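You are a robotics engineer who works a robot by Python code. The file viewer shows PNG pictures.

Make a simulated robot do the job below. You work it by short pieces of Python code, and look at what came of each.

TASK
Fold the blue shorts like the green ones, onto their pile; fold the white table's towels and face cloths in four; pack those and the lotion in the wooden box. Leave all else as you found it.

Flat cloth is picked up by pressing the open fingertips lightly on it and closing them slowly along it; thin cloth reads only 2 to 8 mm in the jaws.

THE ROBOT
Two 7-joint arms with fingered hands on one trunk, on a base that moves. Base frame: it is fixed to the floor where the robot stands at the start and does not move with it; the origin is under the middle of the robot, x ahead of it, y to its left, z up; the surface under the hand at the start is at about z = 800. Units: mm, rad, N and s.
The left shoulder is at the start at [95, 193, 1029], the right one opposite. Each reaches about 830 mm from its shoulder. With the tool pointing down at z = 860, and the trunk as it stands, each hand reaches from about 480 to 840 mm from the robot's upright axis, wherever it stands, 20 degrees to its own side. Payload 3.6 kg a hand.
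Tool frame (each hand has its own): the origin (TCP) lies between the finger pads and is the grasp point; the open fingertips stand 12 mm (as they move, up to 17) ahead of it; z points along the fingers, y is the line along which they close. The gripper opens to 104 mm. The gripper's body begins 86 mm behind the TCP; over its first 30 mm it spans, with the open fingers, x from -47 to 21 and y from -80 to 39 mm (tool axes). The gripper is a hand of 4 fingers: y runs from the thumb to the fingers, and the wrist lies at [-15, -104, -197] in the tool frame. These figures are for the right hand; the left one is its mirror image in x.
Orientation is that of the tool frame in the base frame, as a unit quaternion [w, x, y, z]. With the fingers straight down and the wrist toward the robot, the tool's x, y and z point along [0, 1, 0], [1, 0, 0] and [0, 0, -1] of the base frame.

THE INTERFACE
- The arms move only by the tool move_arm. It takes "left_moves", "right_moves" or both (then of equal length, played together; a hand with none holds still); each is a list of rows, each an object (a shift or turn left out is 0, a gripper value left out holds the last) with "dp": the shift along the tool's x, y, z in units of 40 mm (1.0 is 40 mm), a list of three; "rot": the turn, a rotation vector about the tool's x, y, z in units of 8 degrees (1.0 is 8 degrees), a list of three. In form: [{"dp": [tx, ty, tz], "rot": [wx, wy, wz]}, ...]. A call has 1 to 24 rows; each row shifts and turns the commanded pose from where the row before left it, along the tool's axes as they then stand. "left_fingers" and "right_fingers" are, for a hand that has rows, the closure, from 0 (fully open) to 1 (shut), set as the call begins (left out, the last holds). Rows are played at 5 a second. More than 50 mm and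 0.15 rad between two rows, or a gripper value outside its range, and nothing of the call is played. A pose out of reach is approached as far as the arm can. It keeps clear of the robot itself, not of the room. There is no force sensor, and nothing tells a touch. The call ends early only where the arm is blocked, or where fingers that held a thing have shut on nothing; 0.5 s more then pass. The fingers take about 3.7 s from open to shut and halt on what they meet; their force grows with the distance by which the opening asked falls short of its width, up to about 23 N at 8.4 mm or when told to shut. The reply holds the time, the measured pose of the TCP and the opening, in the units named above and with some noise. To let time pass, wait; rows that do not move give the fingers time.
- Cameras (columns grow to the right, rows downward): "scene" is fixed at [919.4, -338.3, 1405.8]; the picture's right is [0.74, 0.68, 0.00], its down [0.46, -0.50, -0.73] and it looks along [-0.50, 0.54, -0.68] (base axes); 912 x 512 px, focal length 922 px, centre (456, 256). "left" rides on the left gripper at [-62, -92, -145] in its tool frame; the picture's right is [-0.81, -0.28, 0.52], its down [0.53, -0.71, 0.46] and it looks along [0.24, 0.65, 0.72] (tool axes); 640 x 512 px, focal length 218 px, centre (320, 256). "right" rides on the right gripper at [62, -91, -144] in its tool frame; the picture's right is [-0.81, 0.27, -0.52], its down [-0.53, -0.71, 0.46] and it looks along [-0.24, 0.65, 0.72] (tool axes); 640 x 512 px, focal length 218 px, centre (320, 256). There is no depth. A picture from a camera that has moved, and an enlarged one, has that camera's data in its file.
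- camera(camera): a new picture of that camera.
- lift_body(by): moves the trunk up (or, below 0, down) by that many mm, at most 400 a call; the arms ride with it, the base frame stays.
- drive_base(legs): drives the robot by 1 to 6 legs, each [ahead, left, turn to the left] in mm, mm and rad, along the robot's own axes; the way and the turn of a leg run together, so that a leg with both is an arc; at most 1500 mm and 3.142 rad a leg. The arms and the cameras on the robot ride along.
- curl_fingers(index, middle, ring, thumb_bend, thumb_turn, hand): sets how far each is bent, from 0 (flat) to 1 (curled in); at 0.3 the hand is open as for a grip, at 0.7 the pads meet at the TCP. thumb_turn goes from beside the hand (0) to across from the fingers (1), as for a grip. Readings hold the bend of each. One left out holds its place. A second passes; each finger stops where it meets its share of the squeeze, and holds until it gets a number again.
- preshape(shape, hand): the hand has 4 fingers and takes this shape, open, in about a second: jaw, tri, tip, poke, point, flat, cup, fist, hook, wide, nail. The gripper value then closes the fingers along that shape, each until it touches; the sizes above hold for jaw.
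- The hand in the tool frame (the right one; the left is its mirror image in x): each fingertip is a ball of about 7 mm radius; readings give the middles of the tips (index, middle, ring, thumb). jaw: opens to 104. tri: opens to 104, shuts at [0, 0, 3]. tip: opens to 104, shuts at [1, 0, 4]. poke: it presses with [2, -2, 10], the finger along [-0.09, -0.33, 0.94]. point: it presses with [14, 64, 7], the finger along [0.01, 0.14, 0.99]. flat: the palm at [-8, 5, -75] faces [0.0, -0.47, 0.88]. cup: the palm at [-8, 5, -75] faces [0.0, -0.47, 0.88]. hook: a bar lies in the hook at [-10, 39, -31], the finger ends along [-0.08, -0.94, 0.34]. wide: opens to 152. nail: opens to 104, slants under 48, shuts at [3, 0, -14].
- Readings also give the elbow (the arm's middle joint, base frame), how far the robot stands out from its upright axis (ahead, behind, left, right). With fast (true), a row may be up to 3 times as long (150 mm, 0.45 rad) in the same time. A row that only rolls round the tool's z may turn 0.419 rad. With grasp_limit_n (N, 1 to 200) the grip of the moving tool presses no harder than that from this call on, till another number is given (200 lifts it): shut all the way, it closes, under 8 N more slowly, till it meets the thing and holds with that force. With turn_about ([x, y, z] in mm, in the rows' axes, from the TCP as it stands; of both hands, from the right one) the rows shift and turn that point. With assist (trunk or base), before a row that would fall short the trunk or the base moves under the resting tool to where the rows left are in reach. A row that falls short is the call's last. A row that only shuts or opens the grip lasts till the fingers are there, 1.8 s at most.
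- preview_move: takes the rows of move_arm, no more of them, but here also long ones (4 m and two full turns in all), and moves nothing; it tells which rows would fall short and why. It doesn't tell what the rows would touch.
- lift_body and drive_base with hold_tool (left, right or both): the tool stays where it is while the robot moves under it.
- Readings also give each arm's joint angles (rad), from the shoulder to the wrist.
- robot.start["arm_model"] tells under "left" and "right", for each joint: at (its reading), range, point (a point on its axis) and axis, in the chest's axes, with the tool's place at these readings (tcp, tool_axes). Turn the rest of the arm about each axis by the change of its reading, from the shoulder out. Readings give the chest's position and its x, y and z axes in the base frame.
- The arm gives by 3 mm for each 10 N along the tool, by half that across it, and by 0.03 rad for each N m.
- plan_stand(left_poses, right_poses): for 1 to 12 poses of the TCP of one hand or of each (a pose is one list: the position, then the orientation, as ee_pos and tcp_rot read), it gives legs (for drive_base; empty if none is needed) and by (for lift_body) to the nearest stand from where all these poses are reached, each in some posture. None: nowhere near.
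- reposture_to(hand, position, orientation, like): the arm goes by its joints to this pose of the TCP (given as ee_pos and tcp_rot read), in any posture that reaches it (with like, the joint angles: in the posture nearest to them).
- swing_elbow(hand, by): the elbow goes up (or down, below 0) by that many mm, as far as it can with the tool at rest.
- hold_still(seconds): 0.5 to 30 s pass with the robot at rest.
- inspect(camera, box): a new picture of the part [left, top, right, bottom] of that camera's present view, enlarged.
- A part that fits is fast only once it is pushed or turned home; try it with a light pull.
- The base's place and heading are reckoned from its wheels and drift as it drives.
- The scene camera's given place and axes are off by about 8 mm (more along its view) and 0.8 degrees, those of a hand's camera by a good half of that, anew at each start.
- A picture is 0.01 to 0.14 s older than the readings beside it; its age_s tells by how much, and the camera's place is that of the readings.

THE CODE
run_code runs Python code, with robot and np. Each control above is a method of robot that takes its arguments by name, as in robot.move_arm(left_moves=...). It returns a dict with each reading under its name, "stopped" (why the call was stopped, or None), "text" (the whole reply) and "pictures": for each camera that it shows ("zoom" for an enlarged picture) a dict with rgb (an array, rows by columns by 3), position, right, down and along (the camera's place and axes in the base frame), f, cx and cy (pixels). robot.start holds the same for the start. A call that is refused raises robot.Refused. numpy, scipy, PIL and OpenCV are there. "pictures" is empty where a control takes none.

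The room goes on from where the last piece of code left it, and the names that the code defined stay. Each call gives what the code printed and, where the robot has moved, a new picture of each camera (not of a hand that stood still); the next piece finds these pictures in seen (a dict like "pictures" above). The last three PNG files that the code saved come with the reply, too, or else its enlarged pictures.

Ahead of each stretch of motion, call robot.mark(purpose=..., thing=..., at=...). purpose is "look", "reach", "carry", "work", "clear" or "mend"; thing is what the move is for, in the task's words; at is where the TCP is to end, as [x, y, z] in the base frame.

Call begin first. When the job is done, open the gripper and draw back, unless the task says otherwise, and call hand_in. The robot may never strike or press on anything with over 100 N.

Request:
begin()

```text
The code runs in /workdir/runs/start0.
t: 0.0
left_ee_pos: [436.0, 220.3, 957.3]
left_tcp_rot: [-0.001, 0.707, 0.707, -0.001]
left_opening: 103.6
left_shape: jaw
left_bend: [0.3, 0.3, 0.3, 0.3, 0.97]
left_fingertips: [[-6.5, 57.7, 2.5], [10.7, 59.4, 4.1], [28.1, 59.7, 0.0], [1.3, -59.6, 1.2]]
left_joint angles: [1.92, 1.143, -0.698, 2.403, 1.33, -1.81, 1.072]
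left_elbow: [241.0, 469.0, 1009.0]
right_ee_pos: [525.1, -204.0, 1023.1]
right_tcp_rot: [-0.002, 0.706, 0.708, -0.001]
right_opening: 103.6
right_shape: jaw
right_bend: [0.3, 0.3, 0.3, 0.3, 0.97]
right_fingertips: [[5.9, 57.3, 2.9], [-10.8, 59.2, 4.5], [-28.6, 59.7, -0.6], [-0.4, -58.4, 1.9]]
right_joint angles: [2.423, 0.972, -1.18, 1.976, -1.773, 1.691, -2.196]
right_elbow: [286.0, -435.0, 1083.0]
trunk travel left (down, up): [-257.0, 279.0]
robot x, y, heading: [-0.5, -1.8, 0.001]
stands out: [600.0, 290.0, 540.0, 510.0]
chest position: [78.5, 0.0, 1041.1]
chest axes: [[0.8048, 0.0, -0.5935], [0.0, 1.0, 0.0], [0.5935, 0.0, 0.8048]]
at 0 s; pictures: scene, right, left
```

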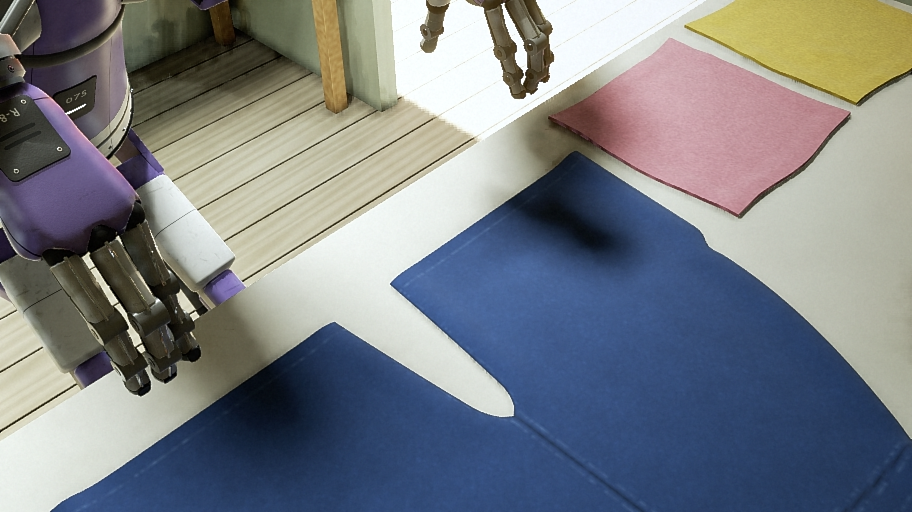

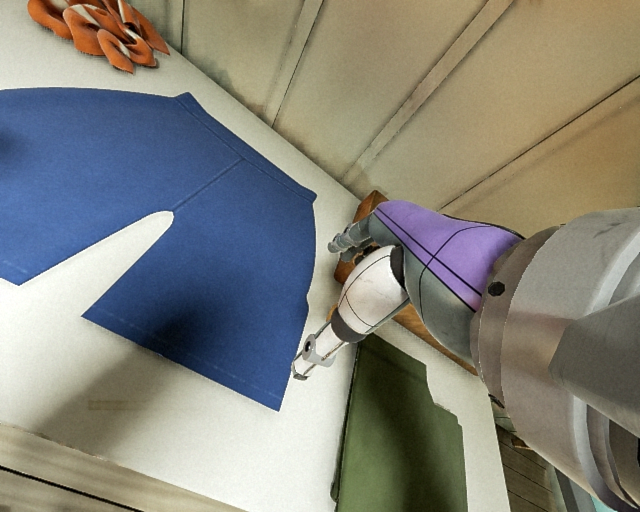

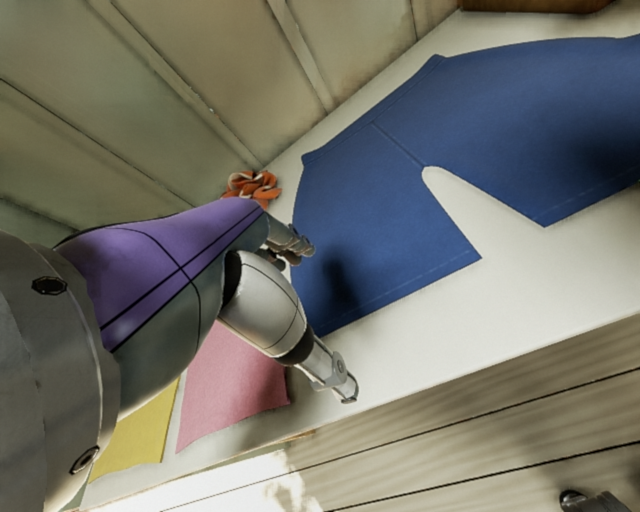

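```python
import json
s=robot.start
for k,v in s.items():
    if k not in('pictures','text'): print(k,v)
for k,p in s['pictures'].items():
    print(k,{a:(b if a!='rgb' else b.shape) for a,b in p.items()})
print([m for m in dir(robot) if not m.startswith('_')])
```

```text
stopped None
t 0.0
left_ee_pos [436.0, 220.3, 957.3]
left_tcp_rot [-0.001, 0.707, 0.707, -0.001]
left_opening 103.6
left_shape jaw
left_bend [0.3, 0.3, 0.3, 0.3, 0.97]
left_fingertips [[-6.5, 57.7, 2.5], [10.7, 59.4, 4.1], [28.1, 59.7, 0.0], [1.3, -59.6, 1.2]]
left_joint angles [1.92, 1.143, -0.698, 2.403, 1.33, -1.81, 1.072]
left_elbow [241.0, 469.0, 1009.0]
right_ee_pos [525.1, -204.0, 1023.1]
right_tcp_rot [-0.002, 0.706, 0.708, -0.001]
right_opening 103.6
right_shape jaw
right_bend [0.3, 0.3, 0.3, 0.3, 0.97]
right_fingertips [[5.9, 57.3, 2.9], [-10.8, 59.2, 4.5], [-28.6, 59.7, -0.6], [-0.4, -58.4, 1.9]]
right_joint angles [2.423, 0.972, -1.18, 1.976, -1.773, 1.691, -2.196]
right_elbow [286.0, -435.0, 1083.0]
trunk travel left (down, up) [-257.0, 279.0]
robot x, y, heading [-0.5, -1.8, 0.001]
stands out [600.0, 290.0, 540.0, 510.0]
chest position [78.5, 0.0, 1041.1]
chest axes [[0.8048, 0.0, -0.5935], [0.0, 1.0, 0.0], [0.5935, 0.0, 0.8048]]
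arm_model {'left': {'at': [1.92039, 1.14354, -0.69883, 2.40384, 1.32942, -1.81078, 1.07128], 'range': [[-1.15192, 2.96706], [-0.40143, 2.56563], [-2.56563, 2.56563], [0.03491, 2.51327], [-2.86234, 2.86234], [-2.00713, 2.00713], [-3.00197, 3.00197]], 'point': [[20.0, 124.6, 0.0], [20.0, 192.6, 0.0], [56.4, 277.8, 13.3], [149.8, 468.8, 71.1], [155.0, 402.3, 141.1], [136.5, 235.3, 241.7], [189.2, 235.3, 225.9]], 'axis': [[0.0, -1.0, 0.0], [-0.3426, 0.0, 0.9395], [-0.3893, -0.9101, -0.1419], [0.875, -0.3172, -0.3657], [0.0945, 0.8528, -0.5137], [-0.2519, -0.4787, -0.841], [-0.958, 0.0002, 0.2868]], 'slides': [False, False, False, False, False, False, False], 'tcp': [337.5, 220.3, 144.7], 'tool_axes': [[0.0003, 1.0, 0.0002], [0.8056, -0.0004, 0.5925], [0.5925, 0.0, -0.8056]]}, 'right': {'at': [2.42339, 0.97145, -1.17949, 1.97589, -1.77413, 1.69087, -2.1965], 'range': [[-1.15192, 2.96706], [-0.40143, 2.56563], [-2.56563, 2.56563], [0.03491, 2.51327], [-2.86234, 2.86234], [-2.00713, 2.00713], [-3.00197, 3.00197]], 'point': [[20.0, -124.6, 0.0], [20.0, -192.6, 0.0], [54.7, -269.9, 39.8], [142.1, -435.0, 156.6], [159.2, -377.0, 232.0], [169.3, -219.4, 347.8], [222.0, -219.3, 332.0]], 'axis': [[0.0, -1.0, 0.0], [0.753, 0.0, -0.658], [0.3712, -0.8257, 0.4247], [-0.9033, -0.2151, 0.3712], [0.0514, 0.8047, 0.5915], [-0.2348, 0.5854, -0.776], [0.9575, 0.0018, -0.2883]], 'slides': [False, False, False, False, False, False, False], 'tcp': [370.1, -204.0, 250.5], 'tool_axes': [[-0.0019, 1.0, 0.0002], [0.8065, 0.0014, 0.5912], [0.5912, 0.0013, -0.8065]]}}
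scene {'position': array([ 919.4, -338.3, 1405.8]), 'right': array([0.7356, 0.6774, 0.    ]), 'down': array([ 0.4618, -0.5015, -0.7316]), 'along': array([-0.4956,  0.5382, -0.6817]), 'f': 921.5, 'cx': 456.0, 'cy': 256.0, 'age_s': 0.062, 'rgb': (512, 912, 3)}
right {'position': array([ 433.8, -143. , 1167. ]), 'right': array([ 0.2784, -0.8101,  0.516 ]), 'down': array([-0.714 , -0.5339, -0.4529]), 'along': array([ 0.6424, -0.2423, -0.727 ]), 'f': 217.6, 'cx': 320.0, 'cy': 256.0, 'age_s': 0.043, 'rgb': (512, 640, 3)}
left {'position': array([ 344.5,  158. , 1102.9]), 'right': array([-0.2762, -0.811 , -0.5157]), 'down': array([-0.7142,  0.5324, -0.4545]), 'along': array([ 0.6431,  0.2428, -0.7262]), 'f': 217.6, 'cx': 320.0, 'cy': 256.0, 'age_s': 0.047, 'rgb': (512, 640, 3)}
['Refused', 'start']
at 0 s; pictures: none, as the robot has not moved
```

```python
import cv2
from PIL import Image, ImageDraw
from scipy.spatial.transform import Rotation as Rot
def ray(p,u,v):
    d=np.array(p['along'])+np.array(p['right'])*(u-p['cx'])/p['f']+np.array(p['down'])*(v-p['cy'])/p['f']
    return d/np.linalg.norm(d)
def bp(p,u,v,z=800):
    d=ray(p,u,v);o=np.array(p['position']);return o+d*(z-o[2])/d[2]
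def proj(p,X):
    d=np.array(X,float)-np.array(p['position']);w=d@np.array(p['along'])
    return np.stack([p['cx']+p['f']*(d@np.array(p['right']))/w,p['cy']+p['f']*(d@np.array(p['down']))/w],-1),w
def ortho(p,x0,x1,y0,y1,z=800,s=1.0,grid=100):
    # up=+x, left=+y
    xs=np.arange(x1,x0,-1/s);ys=np.arange(y1,y0,-1/s)
    X,Y=np.meshgrid(xs,ys,indexing='ij')
    uv,w=proj(p,np.stack([X,Y,np.full_like(X,z)],-1))
    uv[w<=1]=-10
    im=cv2.remap(np.ascontiguousarray(p['rgb']),uv[...,0].astype('f4'),uv[...,1].astype('f4'),cv2.INTER_CUBIC)
    if grid:
        o=im.copy()
        for x in np.arange(np.ceil(x0/grid)*grid,x1,grid):
            r=int(round((x1-x)*s));cv2.line(o,(0,r),(o.shape[1],r),(255,0,255),1)
        for y in np.arange(np.ceil(y0/grid)*grid,y1,grid):
            c=int(round((y1-y)*s));cv2.line(o,(c,0),(c,o.shape[0]),(255,0,255),1)
        im=cv2.addWeighted(im,0.65,o,0.35,0)
        for x in np.arange(np.ceil(x0/grid)*grid,x1,grid):
            r=int(round((x1-x)*s));cv2.putText(im,str(int(x)),(2,r-2),0,0.4,(255,0,0),1)
        for y in np.arange(np.ceil(y0/grid)*grid,y1,grid):
            c=int(round((y1-y)*s));cv2.putText(im,str(int(y)),(c+2,12),0,0.4,(255,0,0),1)
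    return im
def save(im,n): Image.fromarray(im).save(n)
def tri(obs):
    A=np.zeros((3,3));b=np.zeros(3)
    for p,u,v in obs:
        d=ray(p,u,v);M=np.eye(3)-np.outer(d,d);A+=M;b+=M@np.array(p['position'])
    X=np.linalg.solve(A,b)
    return X,[np.round(proj(p,X)[0]-[u,v],1) for p,u,v in obs]
P0=robot.start['pictures']
for k in P0: save(ortho(P0[k],200,1300,-1000,1000,s=0.7),f'o_{k}.png')
```

```text
at 0 s; pictures: o_scene.png, o_right.png, o_left.png
```

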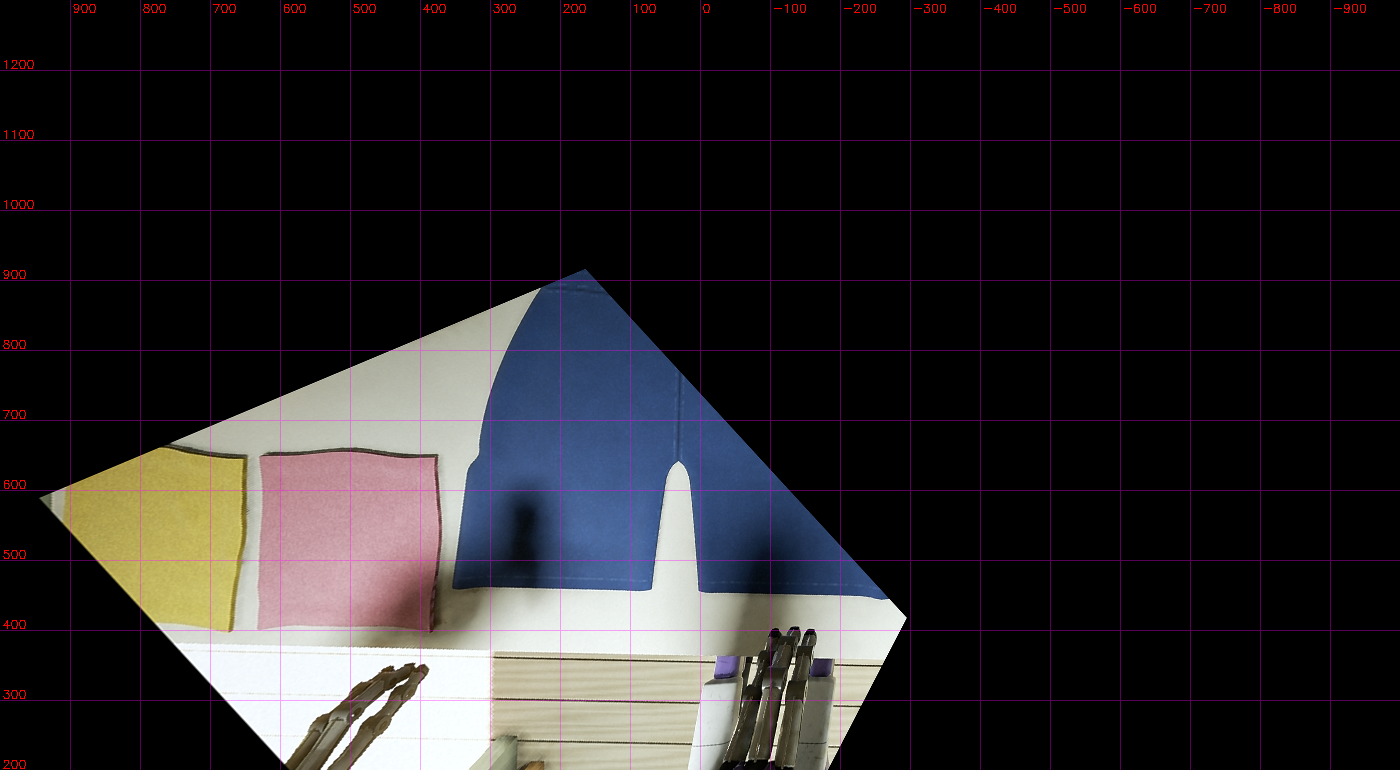

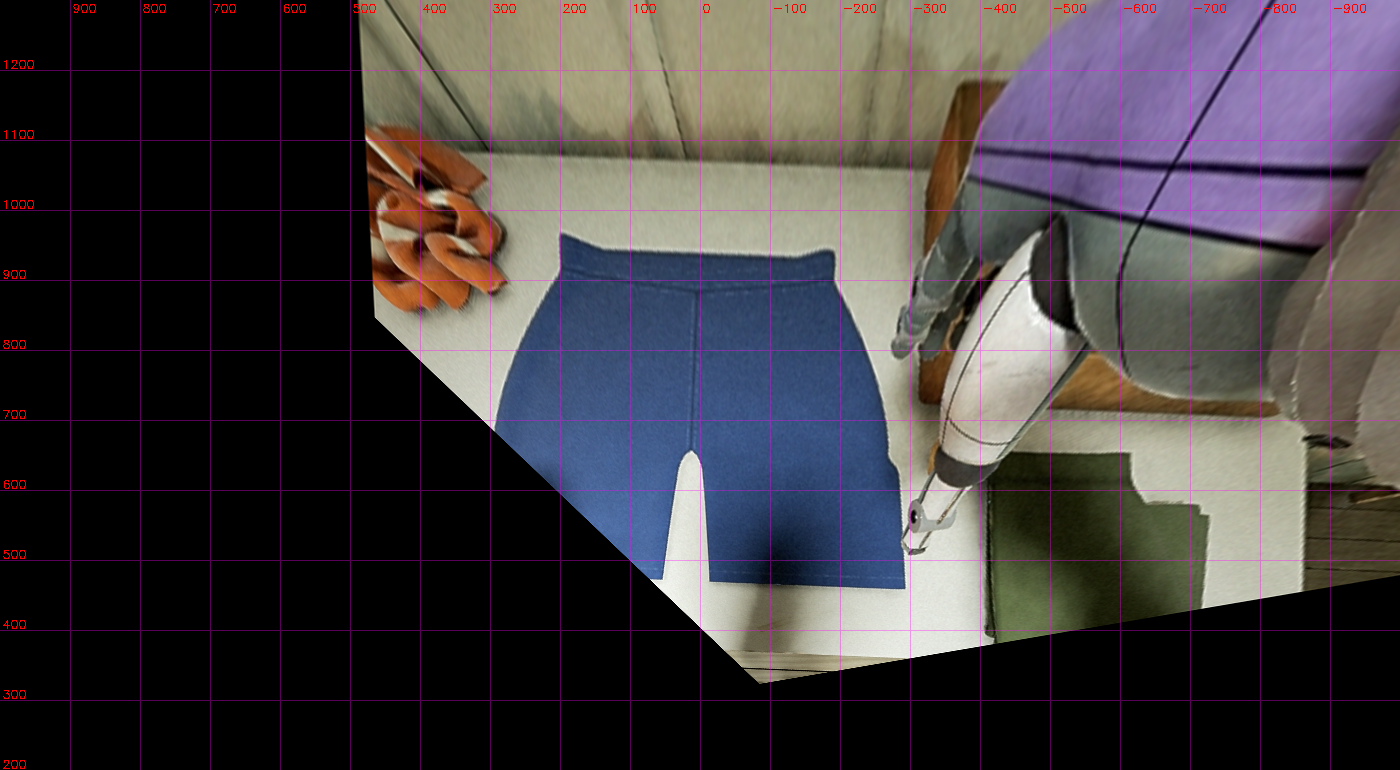

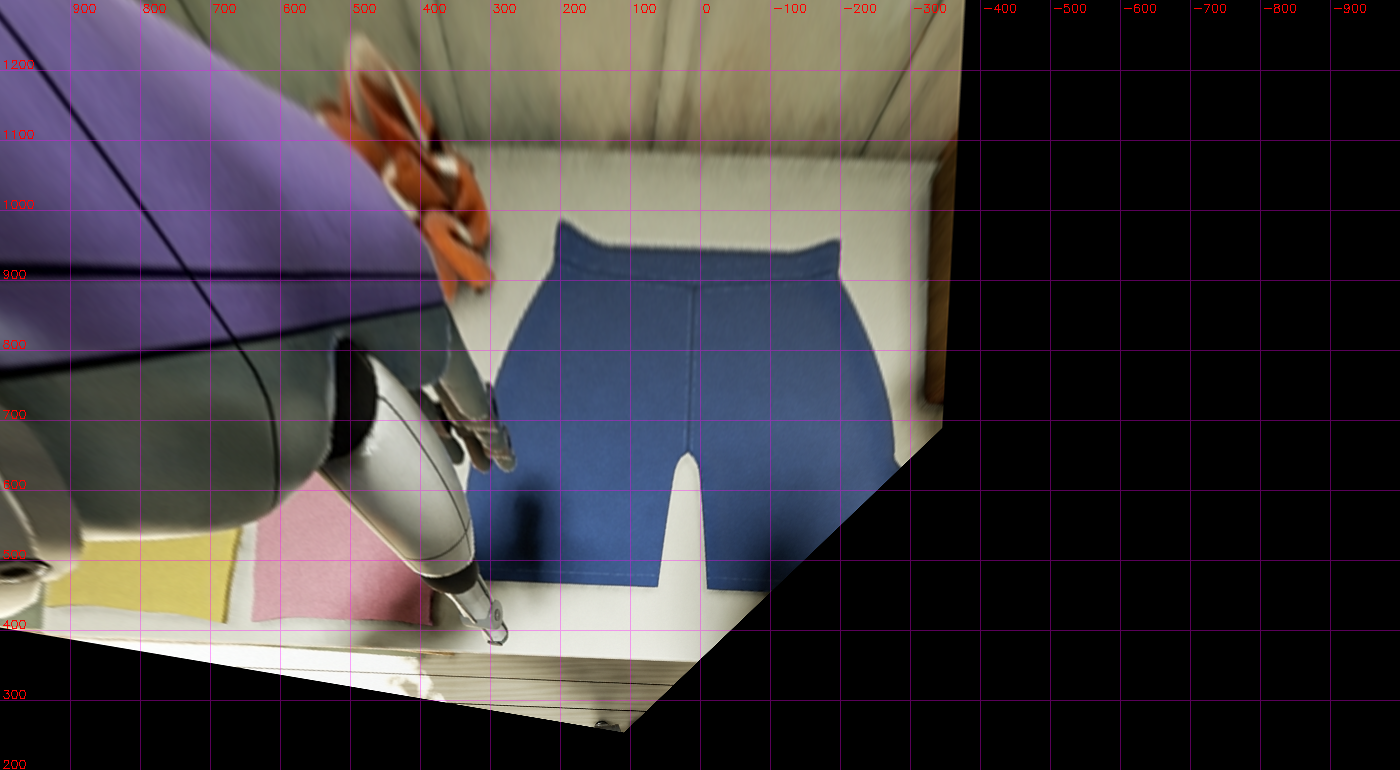

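```python
r=robot.inspect(camera='right',box=[300,300,540,512]);save(r['pictures']['zoom']['rgb'],'z1.png');print(r['pictures']['zoom']['rgb'].shape, {k:v for k,v in r['pictures']['zoom'].items() if k!='rgb'})
r=robot.inspect(camera='right',box=[0,0,200,140]);save(r['pictures']['zoom']['rgb'],'z2.png')
r=robot.inspect(camera='right',box=[300,160,460,340]);save(r['pictures']['zoom']['rgb'],'z3.png')
```

```text
(512, 640, 3) {'position': array([ 433.8, -143. , 1167. ]), 'right': array([ 0.2784, -0.8101,  0.516 ]), 'down': array([-0.714 , -0.5339, -0.4529]), 'along': array([ 0.6424, -0.2423, -0.727 ]), 'f': 525.6, 'cx': 78.5, 'cy': -106.3, 'age_s': 0.043}
at 0 s; pictures: z1.png, z2.png, z3.png
```

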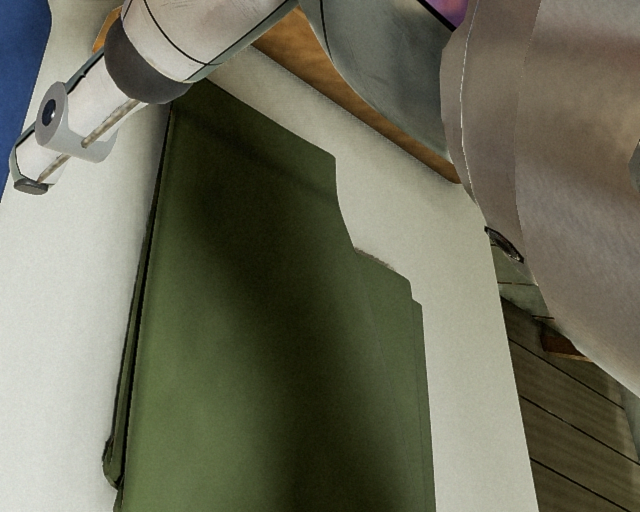

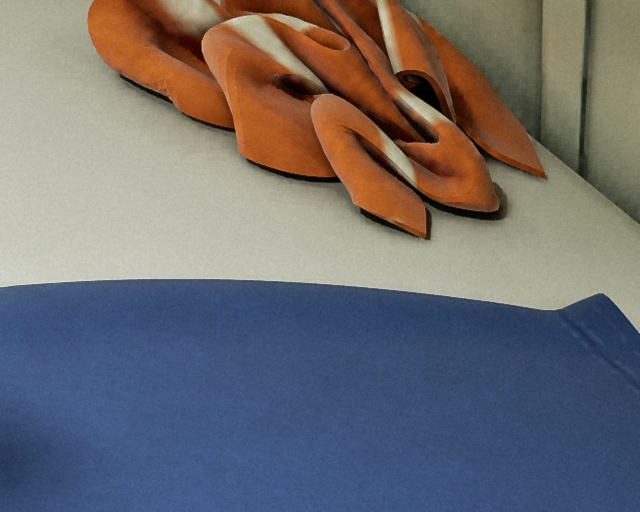

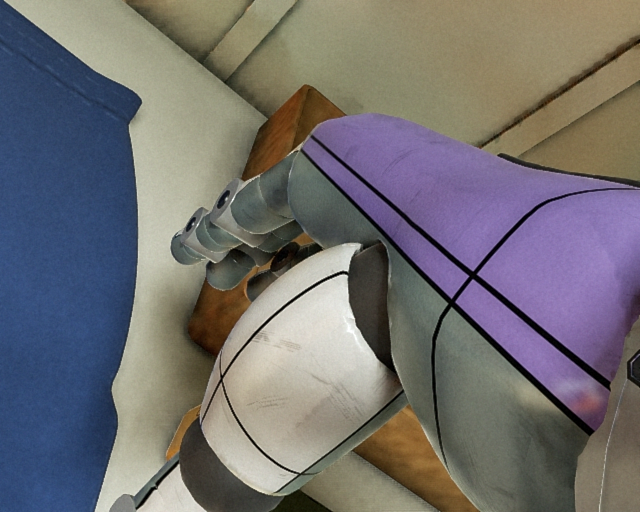

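```python
from scipy.spatial.transform import Slerp
from scipy.interpolate import PchipInterpolator
RD=np.array([[0,1,0],[1,0,0],[0,0,-1.]]).T
def ori(yaw=0,pitch=0,roll=0):
    # yaw about world z (deg); pitch>0: fingers swing forward (toward tool y); roll>0: fingers swing toward the left
    return Rot.from_euler('z',yaw,degrees=True)*Rot.from_euler('y',-pitch,degrees=True)*Rot.from_euler('x',roll,degrees=True)*Rot.from_matrix(RD)
def q2R(q): return Rot.from_quat([q[1],q[2],q[3],q[0]])
def R2q(R):
    q=R.as_quat();return [float(q[3]),float(q[0]),float(q[1]),float(q[2])]
S=dict(robot.start)
def upd(r):
    for k,v in r.items():
        if k not in('pictures','text'): S[k]=v
    return r
def cur(h): return np.array(S[h+'_ee_pos'],float),q2R(S[h+'_tcp_rot'])
def to_rows(p,R,poses):
    rows=[]
    for p2,R2 in poses:
        rows.append({'dp':[float(a) for a in R.inv().apply(np.array(p2)-p)/40],'rot':[float(a) for a in (R.inv()*R2).as_rotvec()/np.radians(8)]})
        p,R=np.array(p2,float),R2
    return rows
def plan(L=None,Rr=None,step=40,ang=0.13,smooth=True,nmin=1):
    W={}
    for h,w in(('left',L),('right',Rr)):
        if w is None: continue
        p,R=cur(h);l=[(p,R)]
        for a in w:
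            l.append((np.array(a[0],float),a[1] if a[1] is not None else l[-1][1]))
        W[h]=l
    n=len(next(iter(W.values())))
    d=[max(max(np.linalg.norm(l[i+1][0]-l[i][0])/step,(l[i][1].inv()*l[i+1][1]).magnitude()/ang,1e-3) for l in W.values()) for i in range(n-1)]
    t=np.r_[0,np.cumsum(d)]
    tt=np.linspace(0,t[-1],600);D={}
    for h,l in W.items():
        Pp=np.array([a[0] for a in l])
        f=PchipInterpolator(t,Pp) if smooth and n>2 else (lambda x,Pp=Pp:np.stack([np.interp(x,t,Pp[:,j]) for j in range(3)],-1))
        D[h]=(f,Slerp(t,Rot.concatenate([a[1] for a in l])))
    c=np.zeros(len(tt)-1)
    for h,(f,s) in D.items():
        pp=f(tt);rr=s(np.clip(tt,0,t[-1]))
        c=np.maximum(c,np.maximum(np.linalg.norm(np.diff(pp,axis=0),axis=1)/step,(rr[:-1].inv()*rr[1:]).magnitude()/ang))
    c=np.r_[0,np.cumsum(c+1e-9)];N=max(nmin,int(np.ceil(c[-1]-1e-3)))
    ts=np.clip(np.interp(np.linspace(0,c[-1],N+1)[1:],c,tt),0,t[-1])
    return {h:[(f(x),s(x)) for x in ts] for h,(f,s) in D.items()}
def show(r=None):
    for h in('left','right'):
        print(h,S[h+'_ee_pos'],S[h+'_tcp_rot'],'open',S[h+'_opening'],'j',S[h+'_joint angles'],'elb',S[h+'_elbow'])
    print('t',S['t'],'base',S['robot x, y, heading'],'chest',S['chest position'],'stopped',S.get('stopped'))
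def play(pl,lf=None,rf=None,**kw):
    N=len(next(iter(pl.values())));rows={h:to_rows(*cur(h),pl[h]) for h in pl}
    nch=int(np.ceil(N/24));b=np.linspace(0,N,nch+1).round().astype(int)
    for i in range(nch):
        a={h+'_moves':rows[h][b[i]:b[i+1]] for h in pl}
        if i==0:
            if lf is not None:a['left_fingers']=lf
            if rf is not None:a['right_fingers']=rf
        r=upd(robot.move_arm(**a,**kw))
        if r['stopped']:
            print('STOPPED',r['stopped']);break
    for h in pl:
        e=np.linalg.norm(cur(h)[0]-pl[h][-1][0]);ea=(cur(h)[1].inv()*pl[h][-1][1]).magnitude()
        if e>4 or ea>0.04: print(h,'off by',np.round(cur(h)[0]-pl[h][-1][0],1),round(ea,3))
    return r
def go(L=None,Rr=None,lf=None,rf=None,step=40,ang=0.13,smooth=True,nmin=1,**kw):
    return play(plan(L,Rr,step,ang,smooth,nmin),lf,rf,**kw)
def pv(L=None,Rr=None):
    a={}
    for h,w in(('left',L),('right',Rr)):
        if w is not None:a[h+'_moves']=to_rows(*cur(h),[(np.array(p,float),R) for p,R in w])
    r=robot.preview_move(**a);print(r['text']);return r
r=pv([([450,430,1120],ori(45))],[([480,-430,1120],ori(-45))])
print(r.keys())
```

```text
left hand would fall short: row 1 (row 1: joint 1, 6 at its end (1 is at the shoulder); short by 29.0 mm and 0.087 rad; another posture of the arm reaches the last pose; with assist the robot looks for a place from which the rows are in reach)
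left fingertips at the last pose, as now bent (base frame): [[495.0, 467.0, 1117.0], [484.0, 479.0, 1116.0], [472.0, 492.0, 1120.0], [408.0, 388.0, 1118.0]]
right fingertips at the last pose, as now bent (base frame): [[525.0, -467.0, 1117.0], [513.0, -479.0, 1116.0], [501.0, -491.0, 1120.0], [438.0, -388.0, 1118.0]]
dict_keys(['stopped', 'text', 'left hand would fall short', 'left fingertips at the last pose, as now bent (base frame)', 'right fingertips at the last pose, as now bent (base frame)', 'pictures'])
at 0 s; pictures: scene
```

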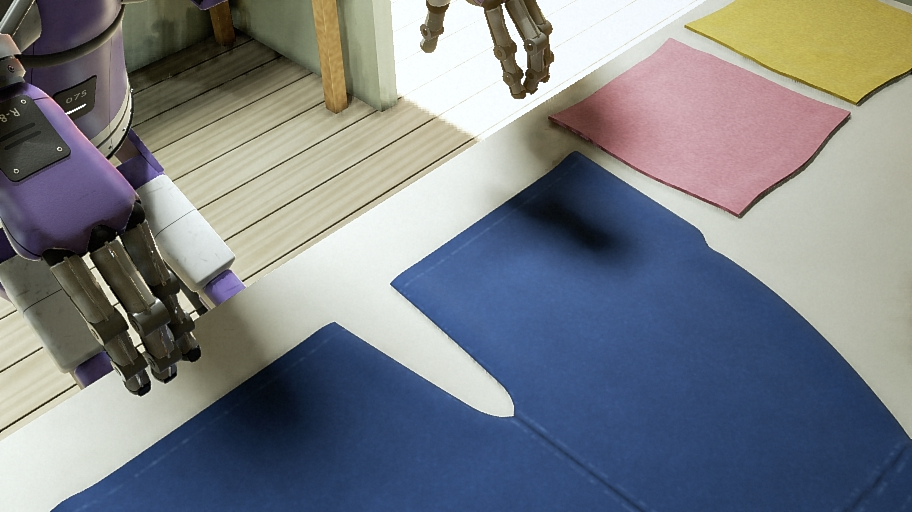

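```python
AM=robot.start['arm_model']
def chest():
    return np.array(S['chest position'],float),np.array(S['chest axes'],float).T
def fk(h,q,ch=None,full=False):
    m=AM[h];R=np.eye(3);t=np.zeros(3);pts=[];axs=[]
    for i in range(7):
        a=np.array(m['axis'][i]);a=a/np.linalg.norm(a);p=np.array(m['point'][i])
        pts.append(R@p+t);axs.append(R@a)
        Ri=Rot.from_rotvec(a*(q[i]-m['at'][i])).as_matrix();ti=p-Ri@p
        t=R@ti+t;R=R@Ri
    cp,cR=ch if ch is not None else chest()
    P=cR@(R@np.array(m['tcp'])+t)+cp;Rt=cR@R@np.array(m['tool_axes']).T
    if full: return P,Rt,np.array([cR@x+cp for x in pts]),np.array([cR@x for x in axs])
    return P,Rt
def ik(h,p,R,q0=None,ch=None,it=150):
    m=AM[h];rg=np.array(m['range']);q=np.array(q0 if q0 is not None else S[h+'_joint angles'],float);Rm=R.as_matrix()
    lo,hi=rg[:,0]+0.04,rg[:,1]-0.04
    for _ in range(it):
        P,Rt,pts,axs=fk(h,q,ch,True)
        e=np.r_[(np.array(p)-P)/200,Rot.from_matrix(Rm@Rt.T).as_rotvec()]
        if np.linalg.norm(e)<1e-3:break
        J=np.r_[np.cross(axs,P-pts).T/200,axs.T]
        free=np.ones(7,bool)
        for _2 in range(3):
            Jf=J*free;dq=Jf.T@np.linalg.solve(Jf@Jf.T+2e-3*np.eye(6),e)
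            bad=((q<=lo+1e-6)&(dq<0))|((q>=hi-1e-6)&(dq>0))
            if not bad.any():break
            free&=~bad
        dq*=min(1,0.25/np.abs(dq).max()) if np.abs(dq).max()>0 else 1
        q=np.clip(q+dq,lo,hi)
    return q,np.linalg.norm(e[:3])*200,np.linalg.norm(e[3:]),pts[3]
for h in('left','right'):print(fk(h,S[h+'_joint angles'])[0])
r=pv([([470,520,1060],ori(45))],[([480,-450,1100],ori(-45))])
r=pv([([500,520,1100],ori(40,10))],[([480,-450,1100],ori(-45,5))])
print(bp(P0['scene'],385,108,0),bp(P0['scene'],335,110,0),bp(P0['scene'],225,45,0),bp(P0['scene'],475,140,0))
```

```text
[436.16772436 220.00245846 957.41383581]
[ 524.80082567 -204.10585024 1022.6015123 ]
every row is in reach
left fingertips at the last pose, as now bent (base frame): [[515.0, 557.0, 1057.0], [504.0, 569.0, 1056.0], [493.0, 582.0, 1060.0], [428.0, 478.0, 1058.0]]
right fingertips at the last pose, as now bent (base frame): [[525.0, -487.0, 1097.0], [513.0, -500.0, 1096.0], [501.0, -512.0, 1100.0], [438.0, -408.0, 1098.0]]
every row is in reach
left fingertips at the last pose, as now bent (base frame): [[548.0, 552.0, 1107.0], [538.0, 566.0, 1106.0], [527.0, 579.0, 1111.0], [456.0, 483.0, 1088.0]]
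right fingertips at the last pose, as now bent (base frame): [[525.0, -487.0, 1102.0], [513.0, -500.0, 1101.0], [501.0, -511.0, 1105.0], [438.0, -408.0, 1093.0]]
[-641.49652583 1073.36252762    0.        ] [-733.79710131  975.37123749    0.        ] [-1228.85063675   982.85111209     0.        ] [-364.70544309 1128.75706125    0.        ]
at 0 s; pictures: scene
```

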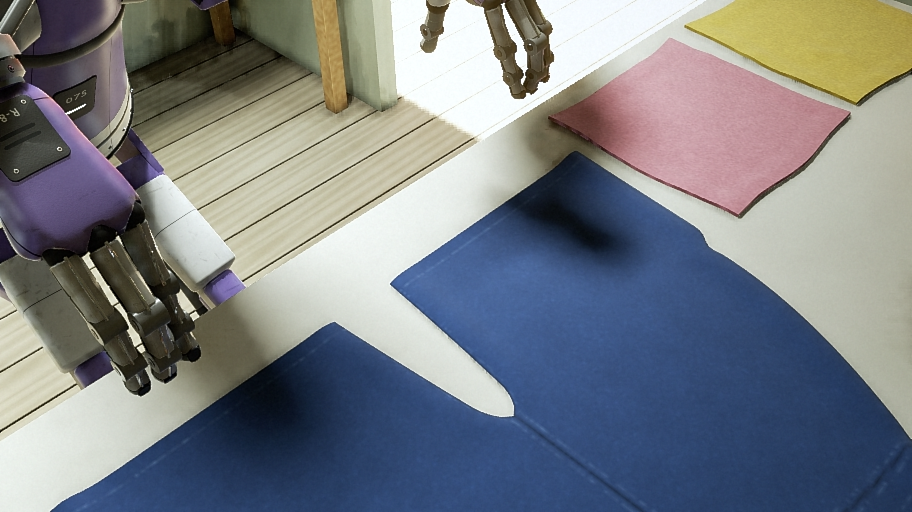

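```python
robot.mark(purpose='look',thing='green shorts, wooden box, towels and lotion',at=[480,-450,1100])
r=go([([500,520,1100],ori(45,10))],[([480,-480,1100],ori(-50,5))]);show()
```

```text
left [499.1, 519.8, 1100.3] [0.033, 0.381, 0.92, 0.079] open 103.6 j [2.203, 1.234, -0.679, 1.623, 0.813, -1.944, 0.688] elb [215.0, 481.0, 1052.0]
right [479.5, -480.0, 1099.9] [0.041, 0.939, 0.342, 0.014] open 103.6 j [2.62, 1.269, -1.196, 1.691, -2.119, 2.016, -2.197] elb [199.0, -482.0, 1088.0]
t 2.5 base [-0.5, -1.8, 0.001] chest [78.3, 0.0, 1041.9] stopped None
at 2 s; pictures: scene, right, left
```

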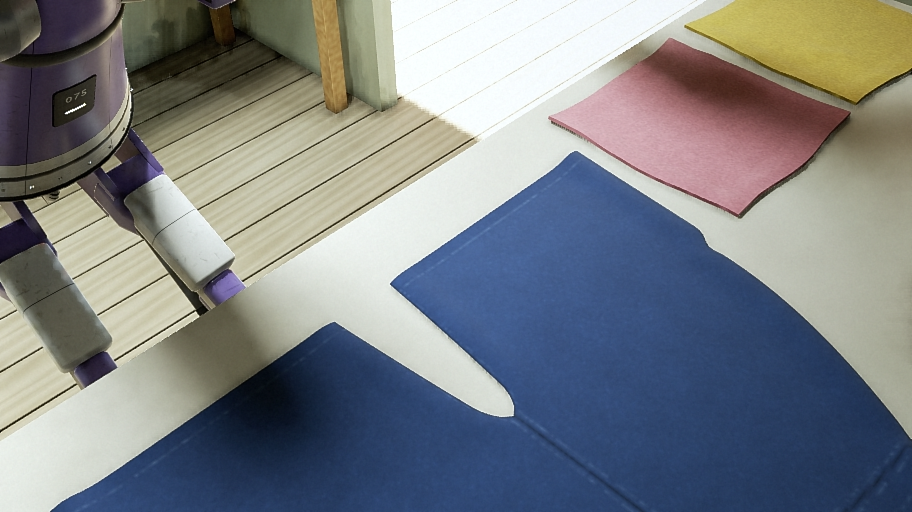

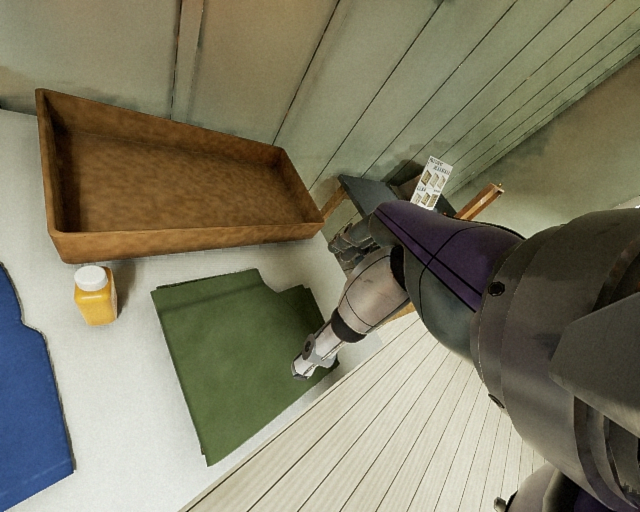

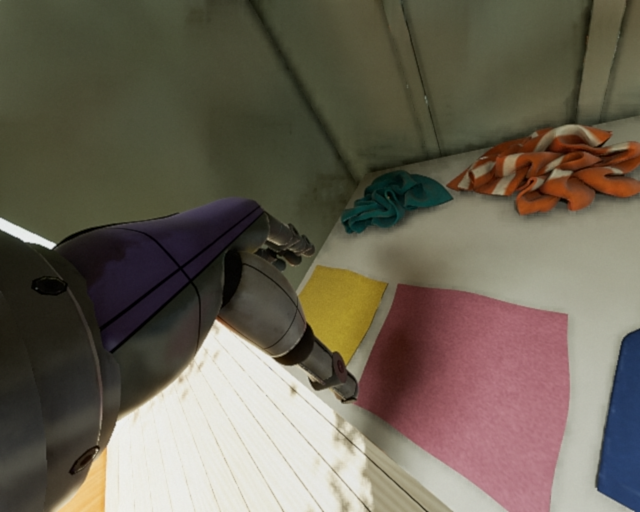

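```python
P1=dict(seen)
def zoom(cam,box,name=None):
    r=robot.inspect(camera=cam,box=[int(b) for b in box]);p=r['pictures']['zoom']
    if name: save(p['rgb'],name)
    return p
def mosaic(cam,boxes,x0,x1,y0,y1,z=800,s=1.5,grid=50):
    out=None
    for b in boxes:
        p=zoom(cam,b);o=ortho(p,x0,x1,y0,y1,z,s,0)
        q=dict(p);q['rgb']=np.full_like(p['rgb'],255);m=ortho(q,x0,x1,y0,y1,z,s,0)[...,0]>250
        m=cv2.erode(m.astype('u1'),np.ones((3,3)))>0
        if out is None: out=o
        out[m]=o[m]
    return addgrid(out,x0,x1,y0,y1,s,grid)
def addgrid(im,x0,x1,y0,y1,s,grid):
    if not grid:return im
    o=im.copy()
    for x in np.arange(np.ceil(x0/grid)*grid,x1,grid):
        r=int(round((x1-x)*s));cv2.line(o,(0,r),(o.shape[1],r),(255,0,255),1)
    for y in np.arange(np.ceil(y0/grid)*grid,y1,grid):
        c=int(round((y1-y)*s));cv2.line(o,(c,0),(c,o.shape[0]),(255,0,255),1)
    im=cv2.addWeighted(im,0.75,o,0.25,0)
    for x in np.arange(np.ceil(x0/grid)*grid,x1,grid):
        r=int(round((x1-x)*s));cv2.putText(im,str(int(x)),(2,r-2),0,0.4,(255,0,0),1)
    for y in np.arange(np.ceil(y0/grid)*grid,y1,grid):
        c=int(round((y1-y)*s));cv2.putText(im,str(int(y)),(c+2,12),0,0.4,(255,0,0),1)
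    return im
save(ortho(P1['right'],300,1200,-1000,-150,s=1.1),'a.png')
save(ortho(P1['left'],300,1200,150,1100,s=1.1),'b.png')
Zg=zoom('right',[130,250,370,480],'c.png')
```

```text
at 2 s; pictures: a.png, b.png, c.png
```

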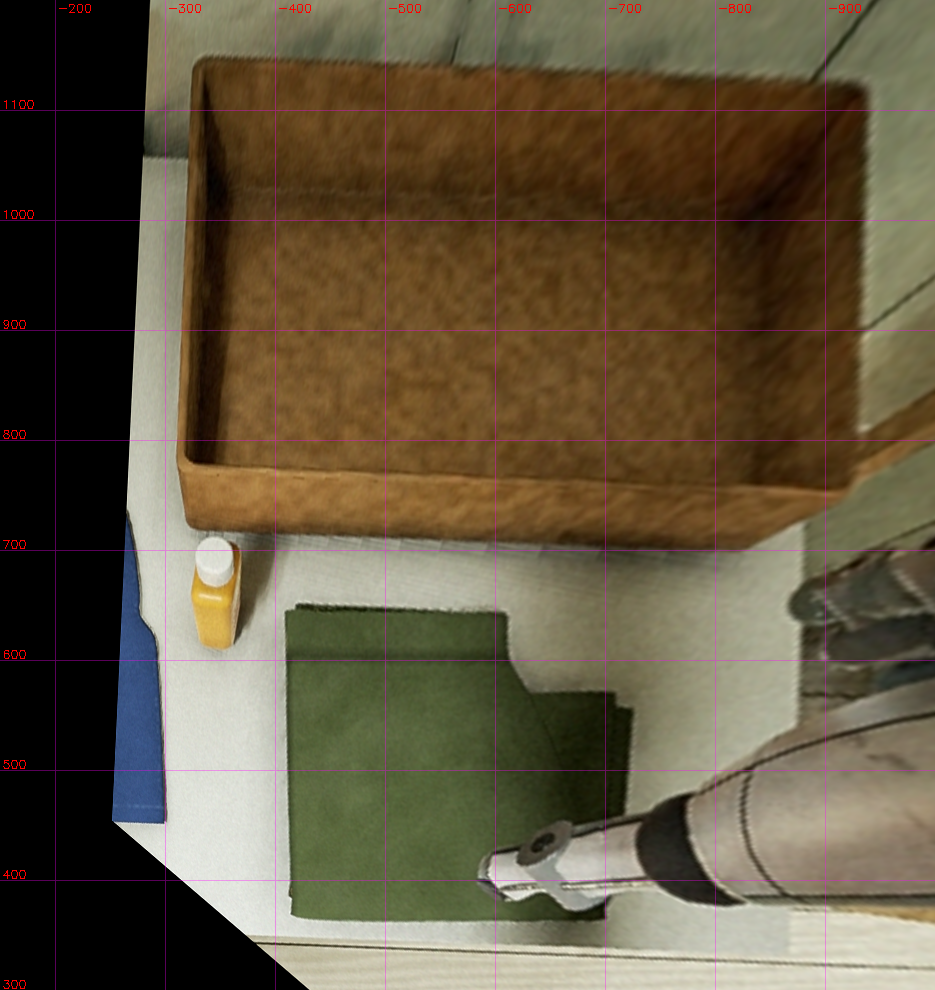

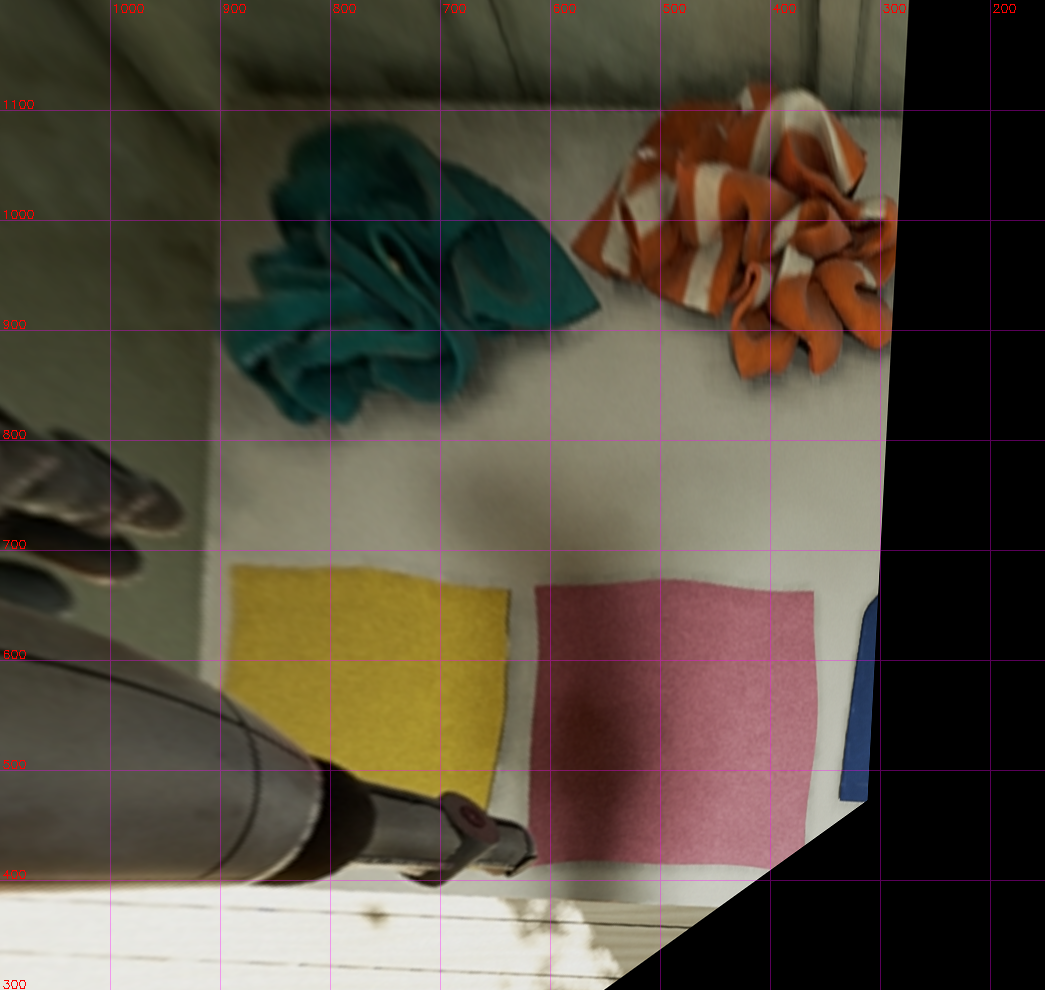

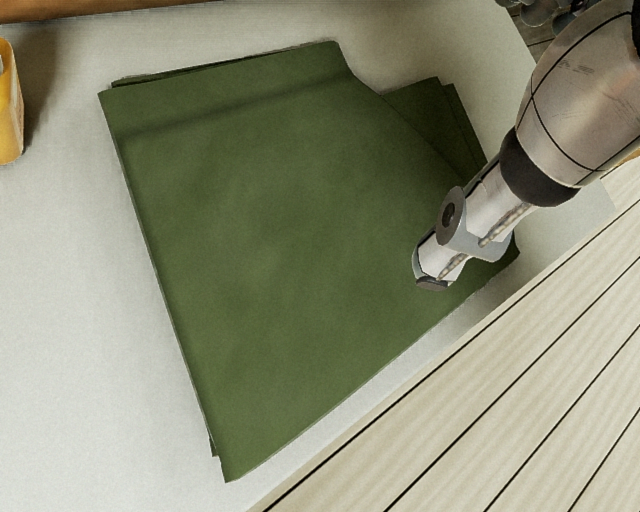

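```python
Zb=zoom('right',[50,245,150,335],'a.png')
Zt=zoom('left',[330,90,640,270],'b.png')
Zs=zoom('right',[320,130,520,260],'c.png')
```

```text
at 2 s; pictures: a.png, b.png, c.png
```

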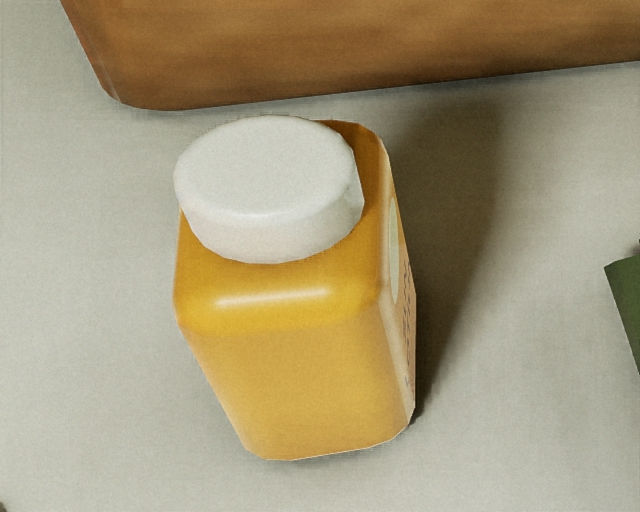

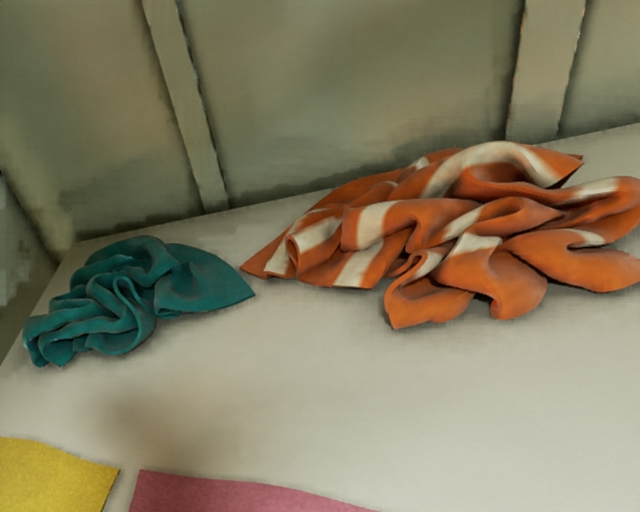

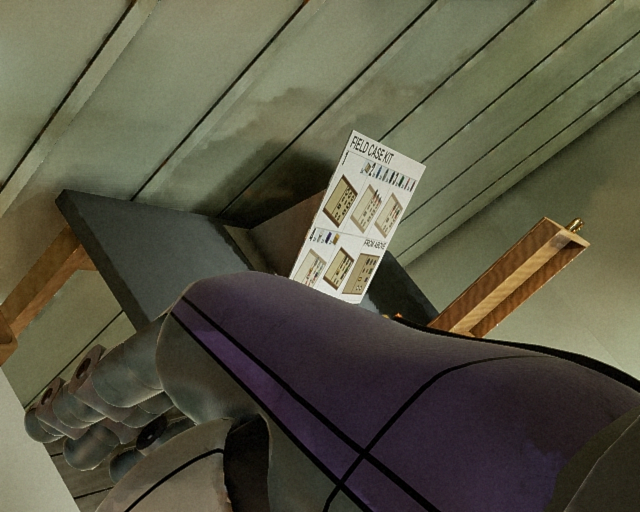

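```python
zoom('scene',[530,100,770,270],'a.png')
zoom('scene',[310,260,540,430],'b.png')
zoom('right',[0,255,110,512],'c.png')
```

```text
at 2 s; pictures: a.png, b.png, c.png
```

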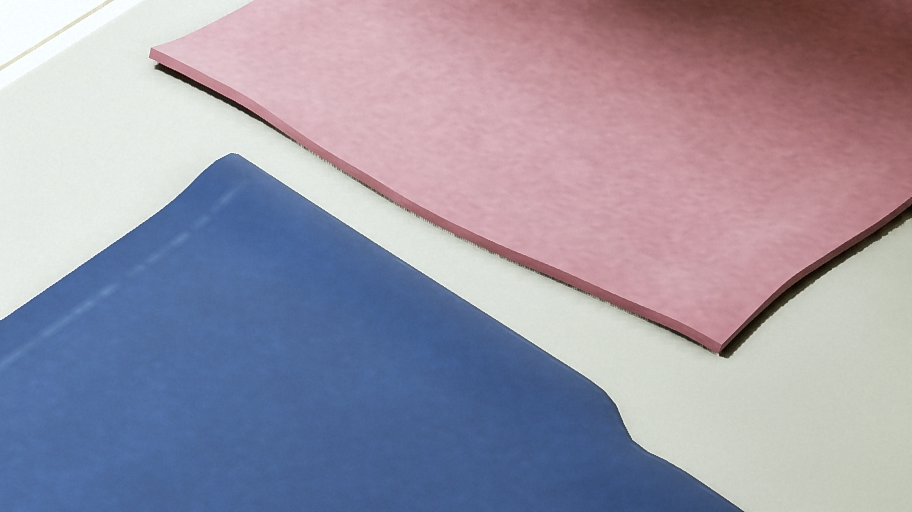

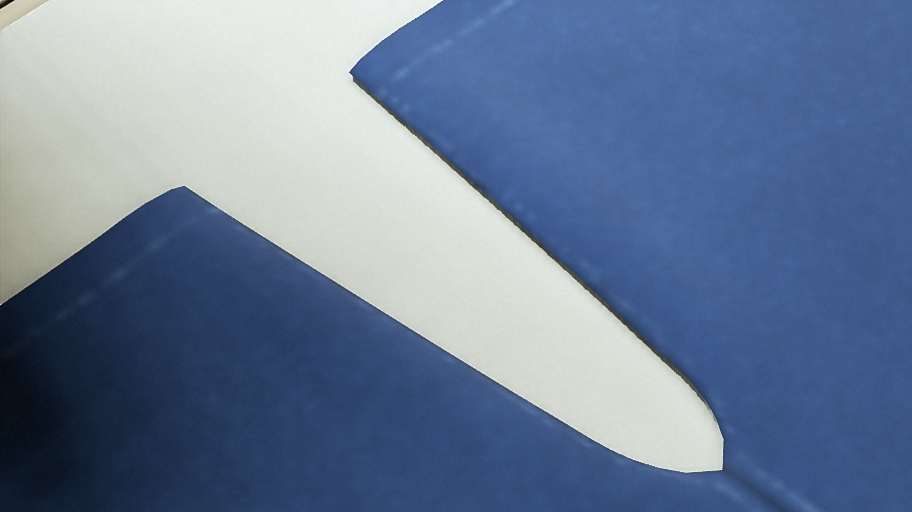

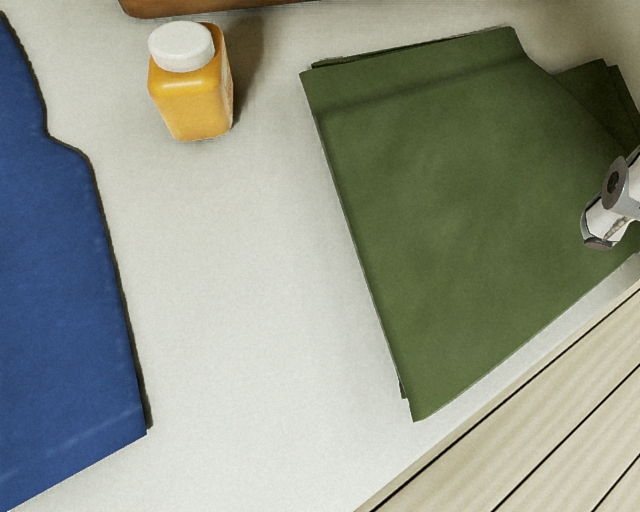

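```python
zoom('right',[140,265,215,325],'a.png')
zoom('right',[240,260,335,335],'b.png')
zoom('right',[175,410,255,475],'c.png')
```

```text
at 2 s; pictures: a.png, b.png, c.png
```

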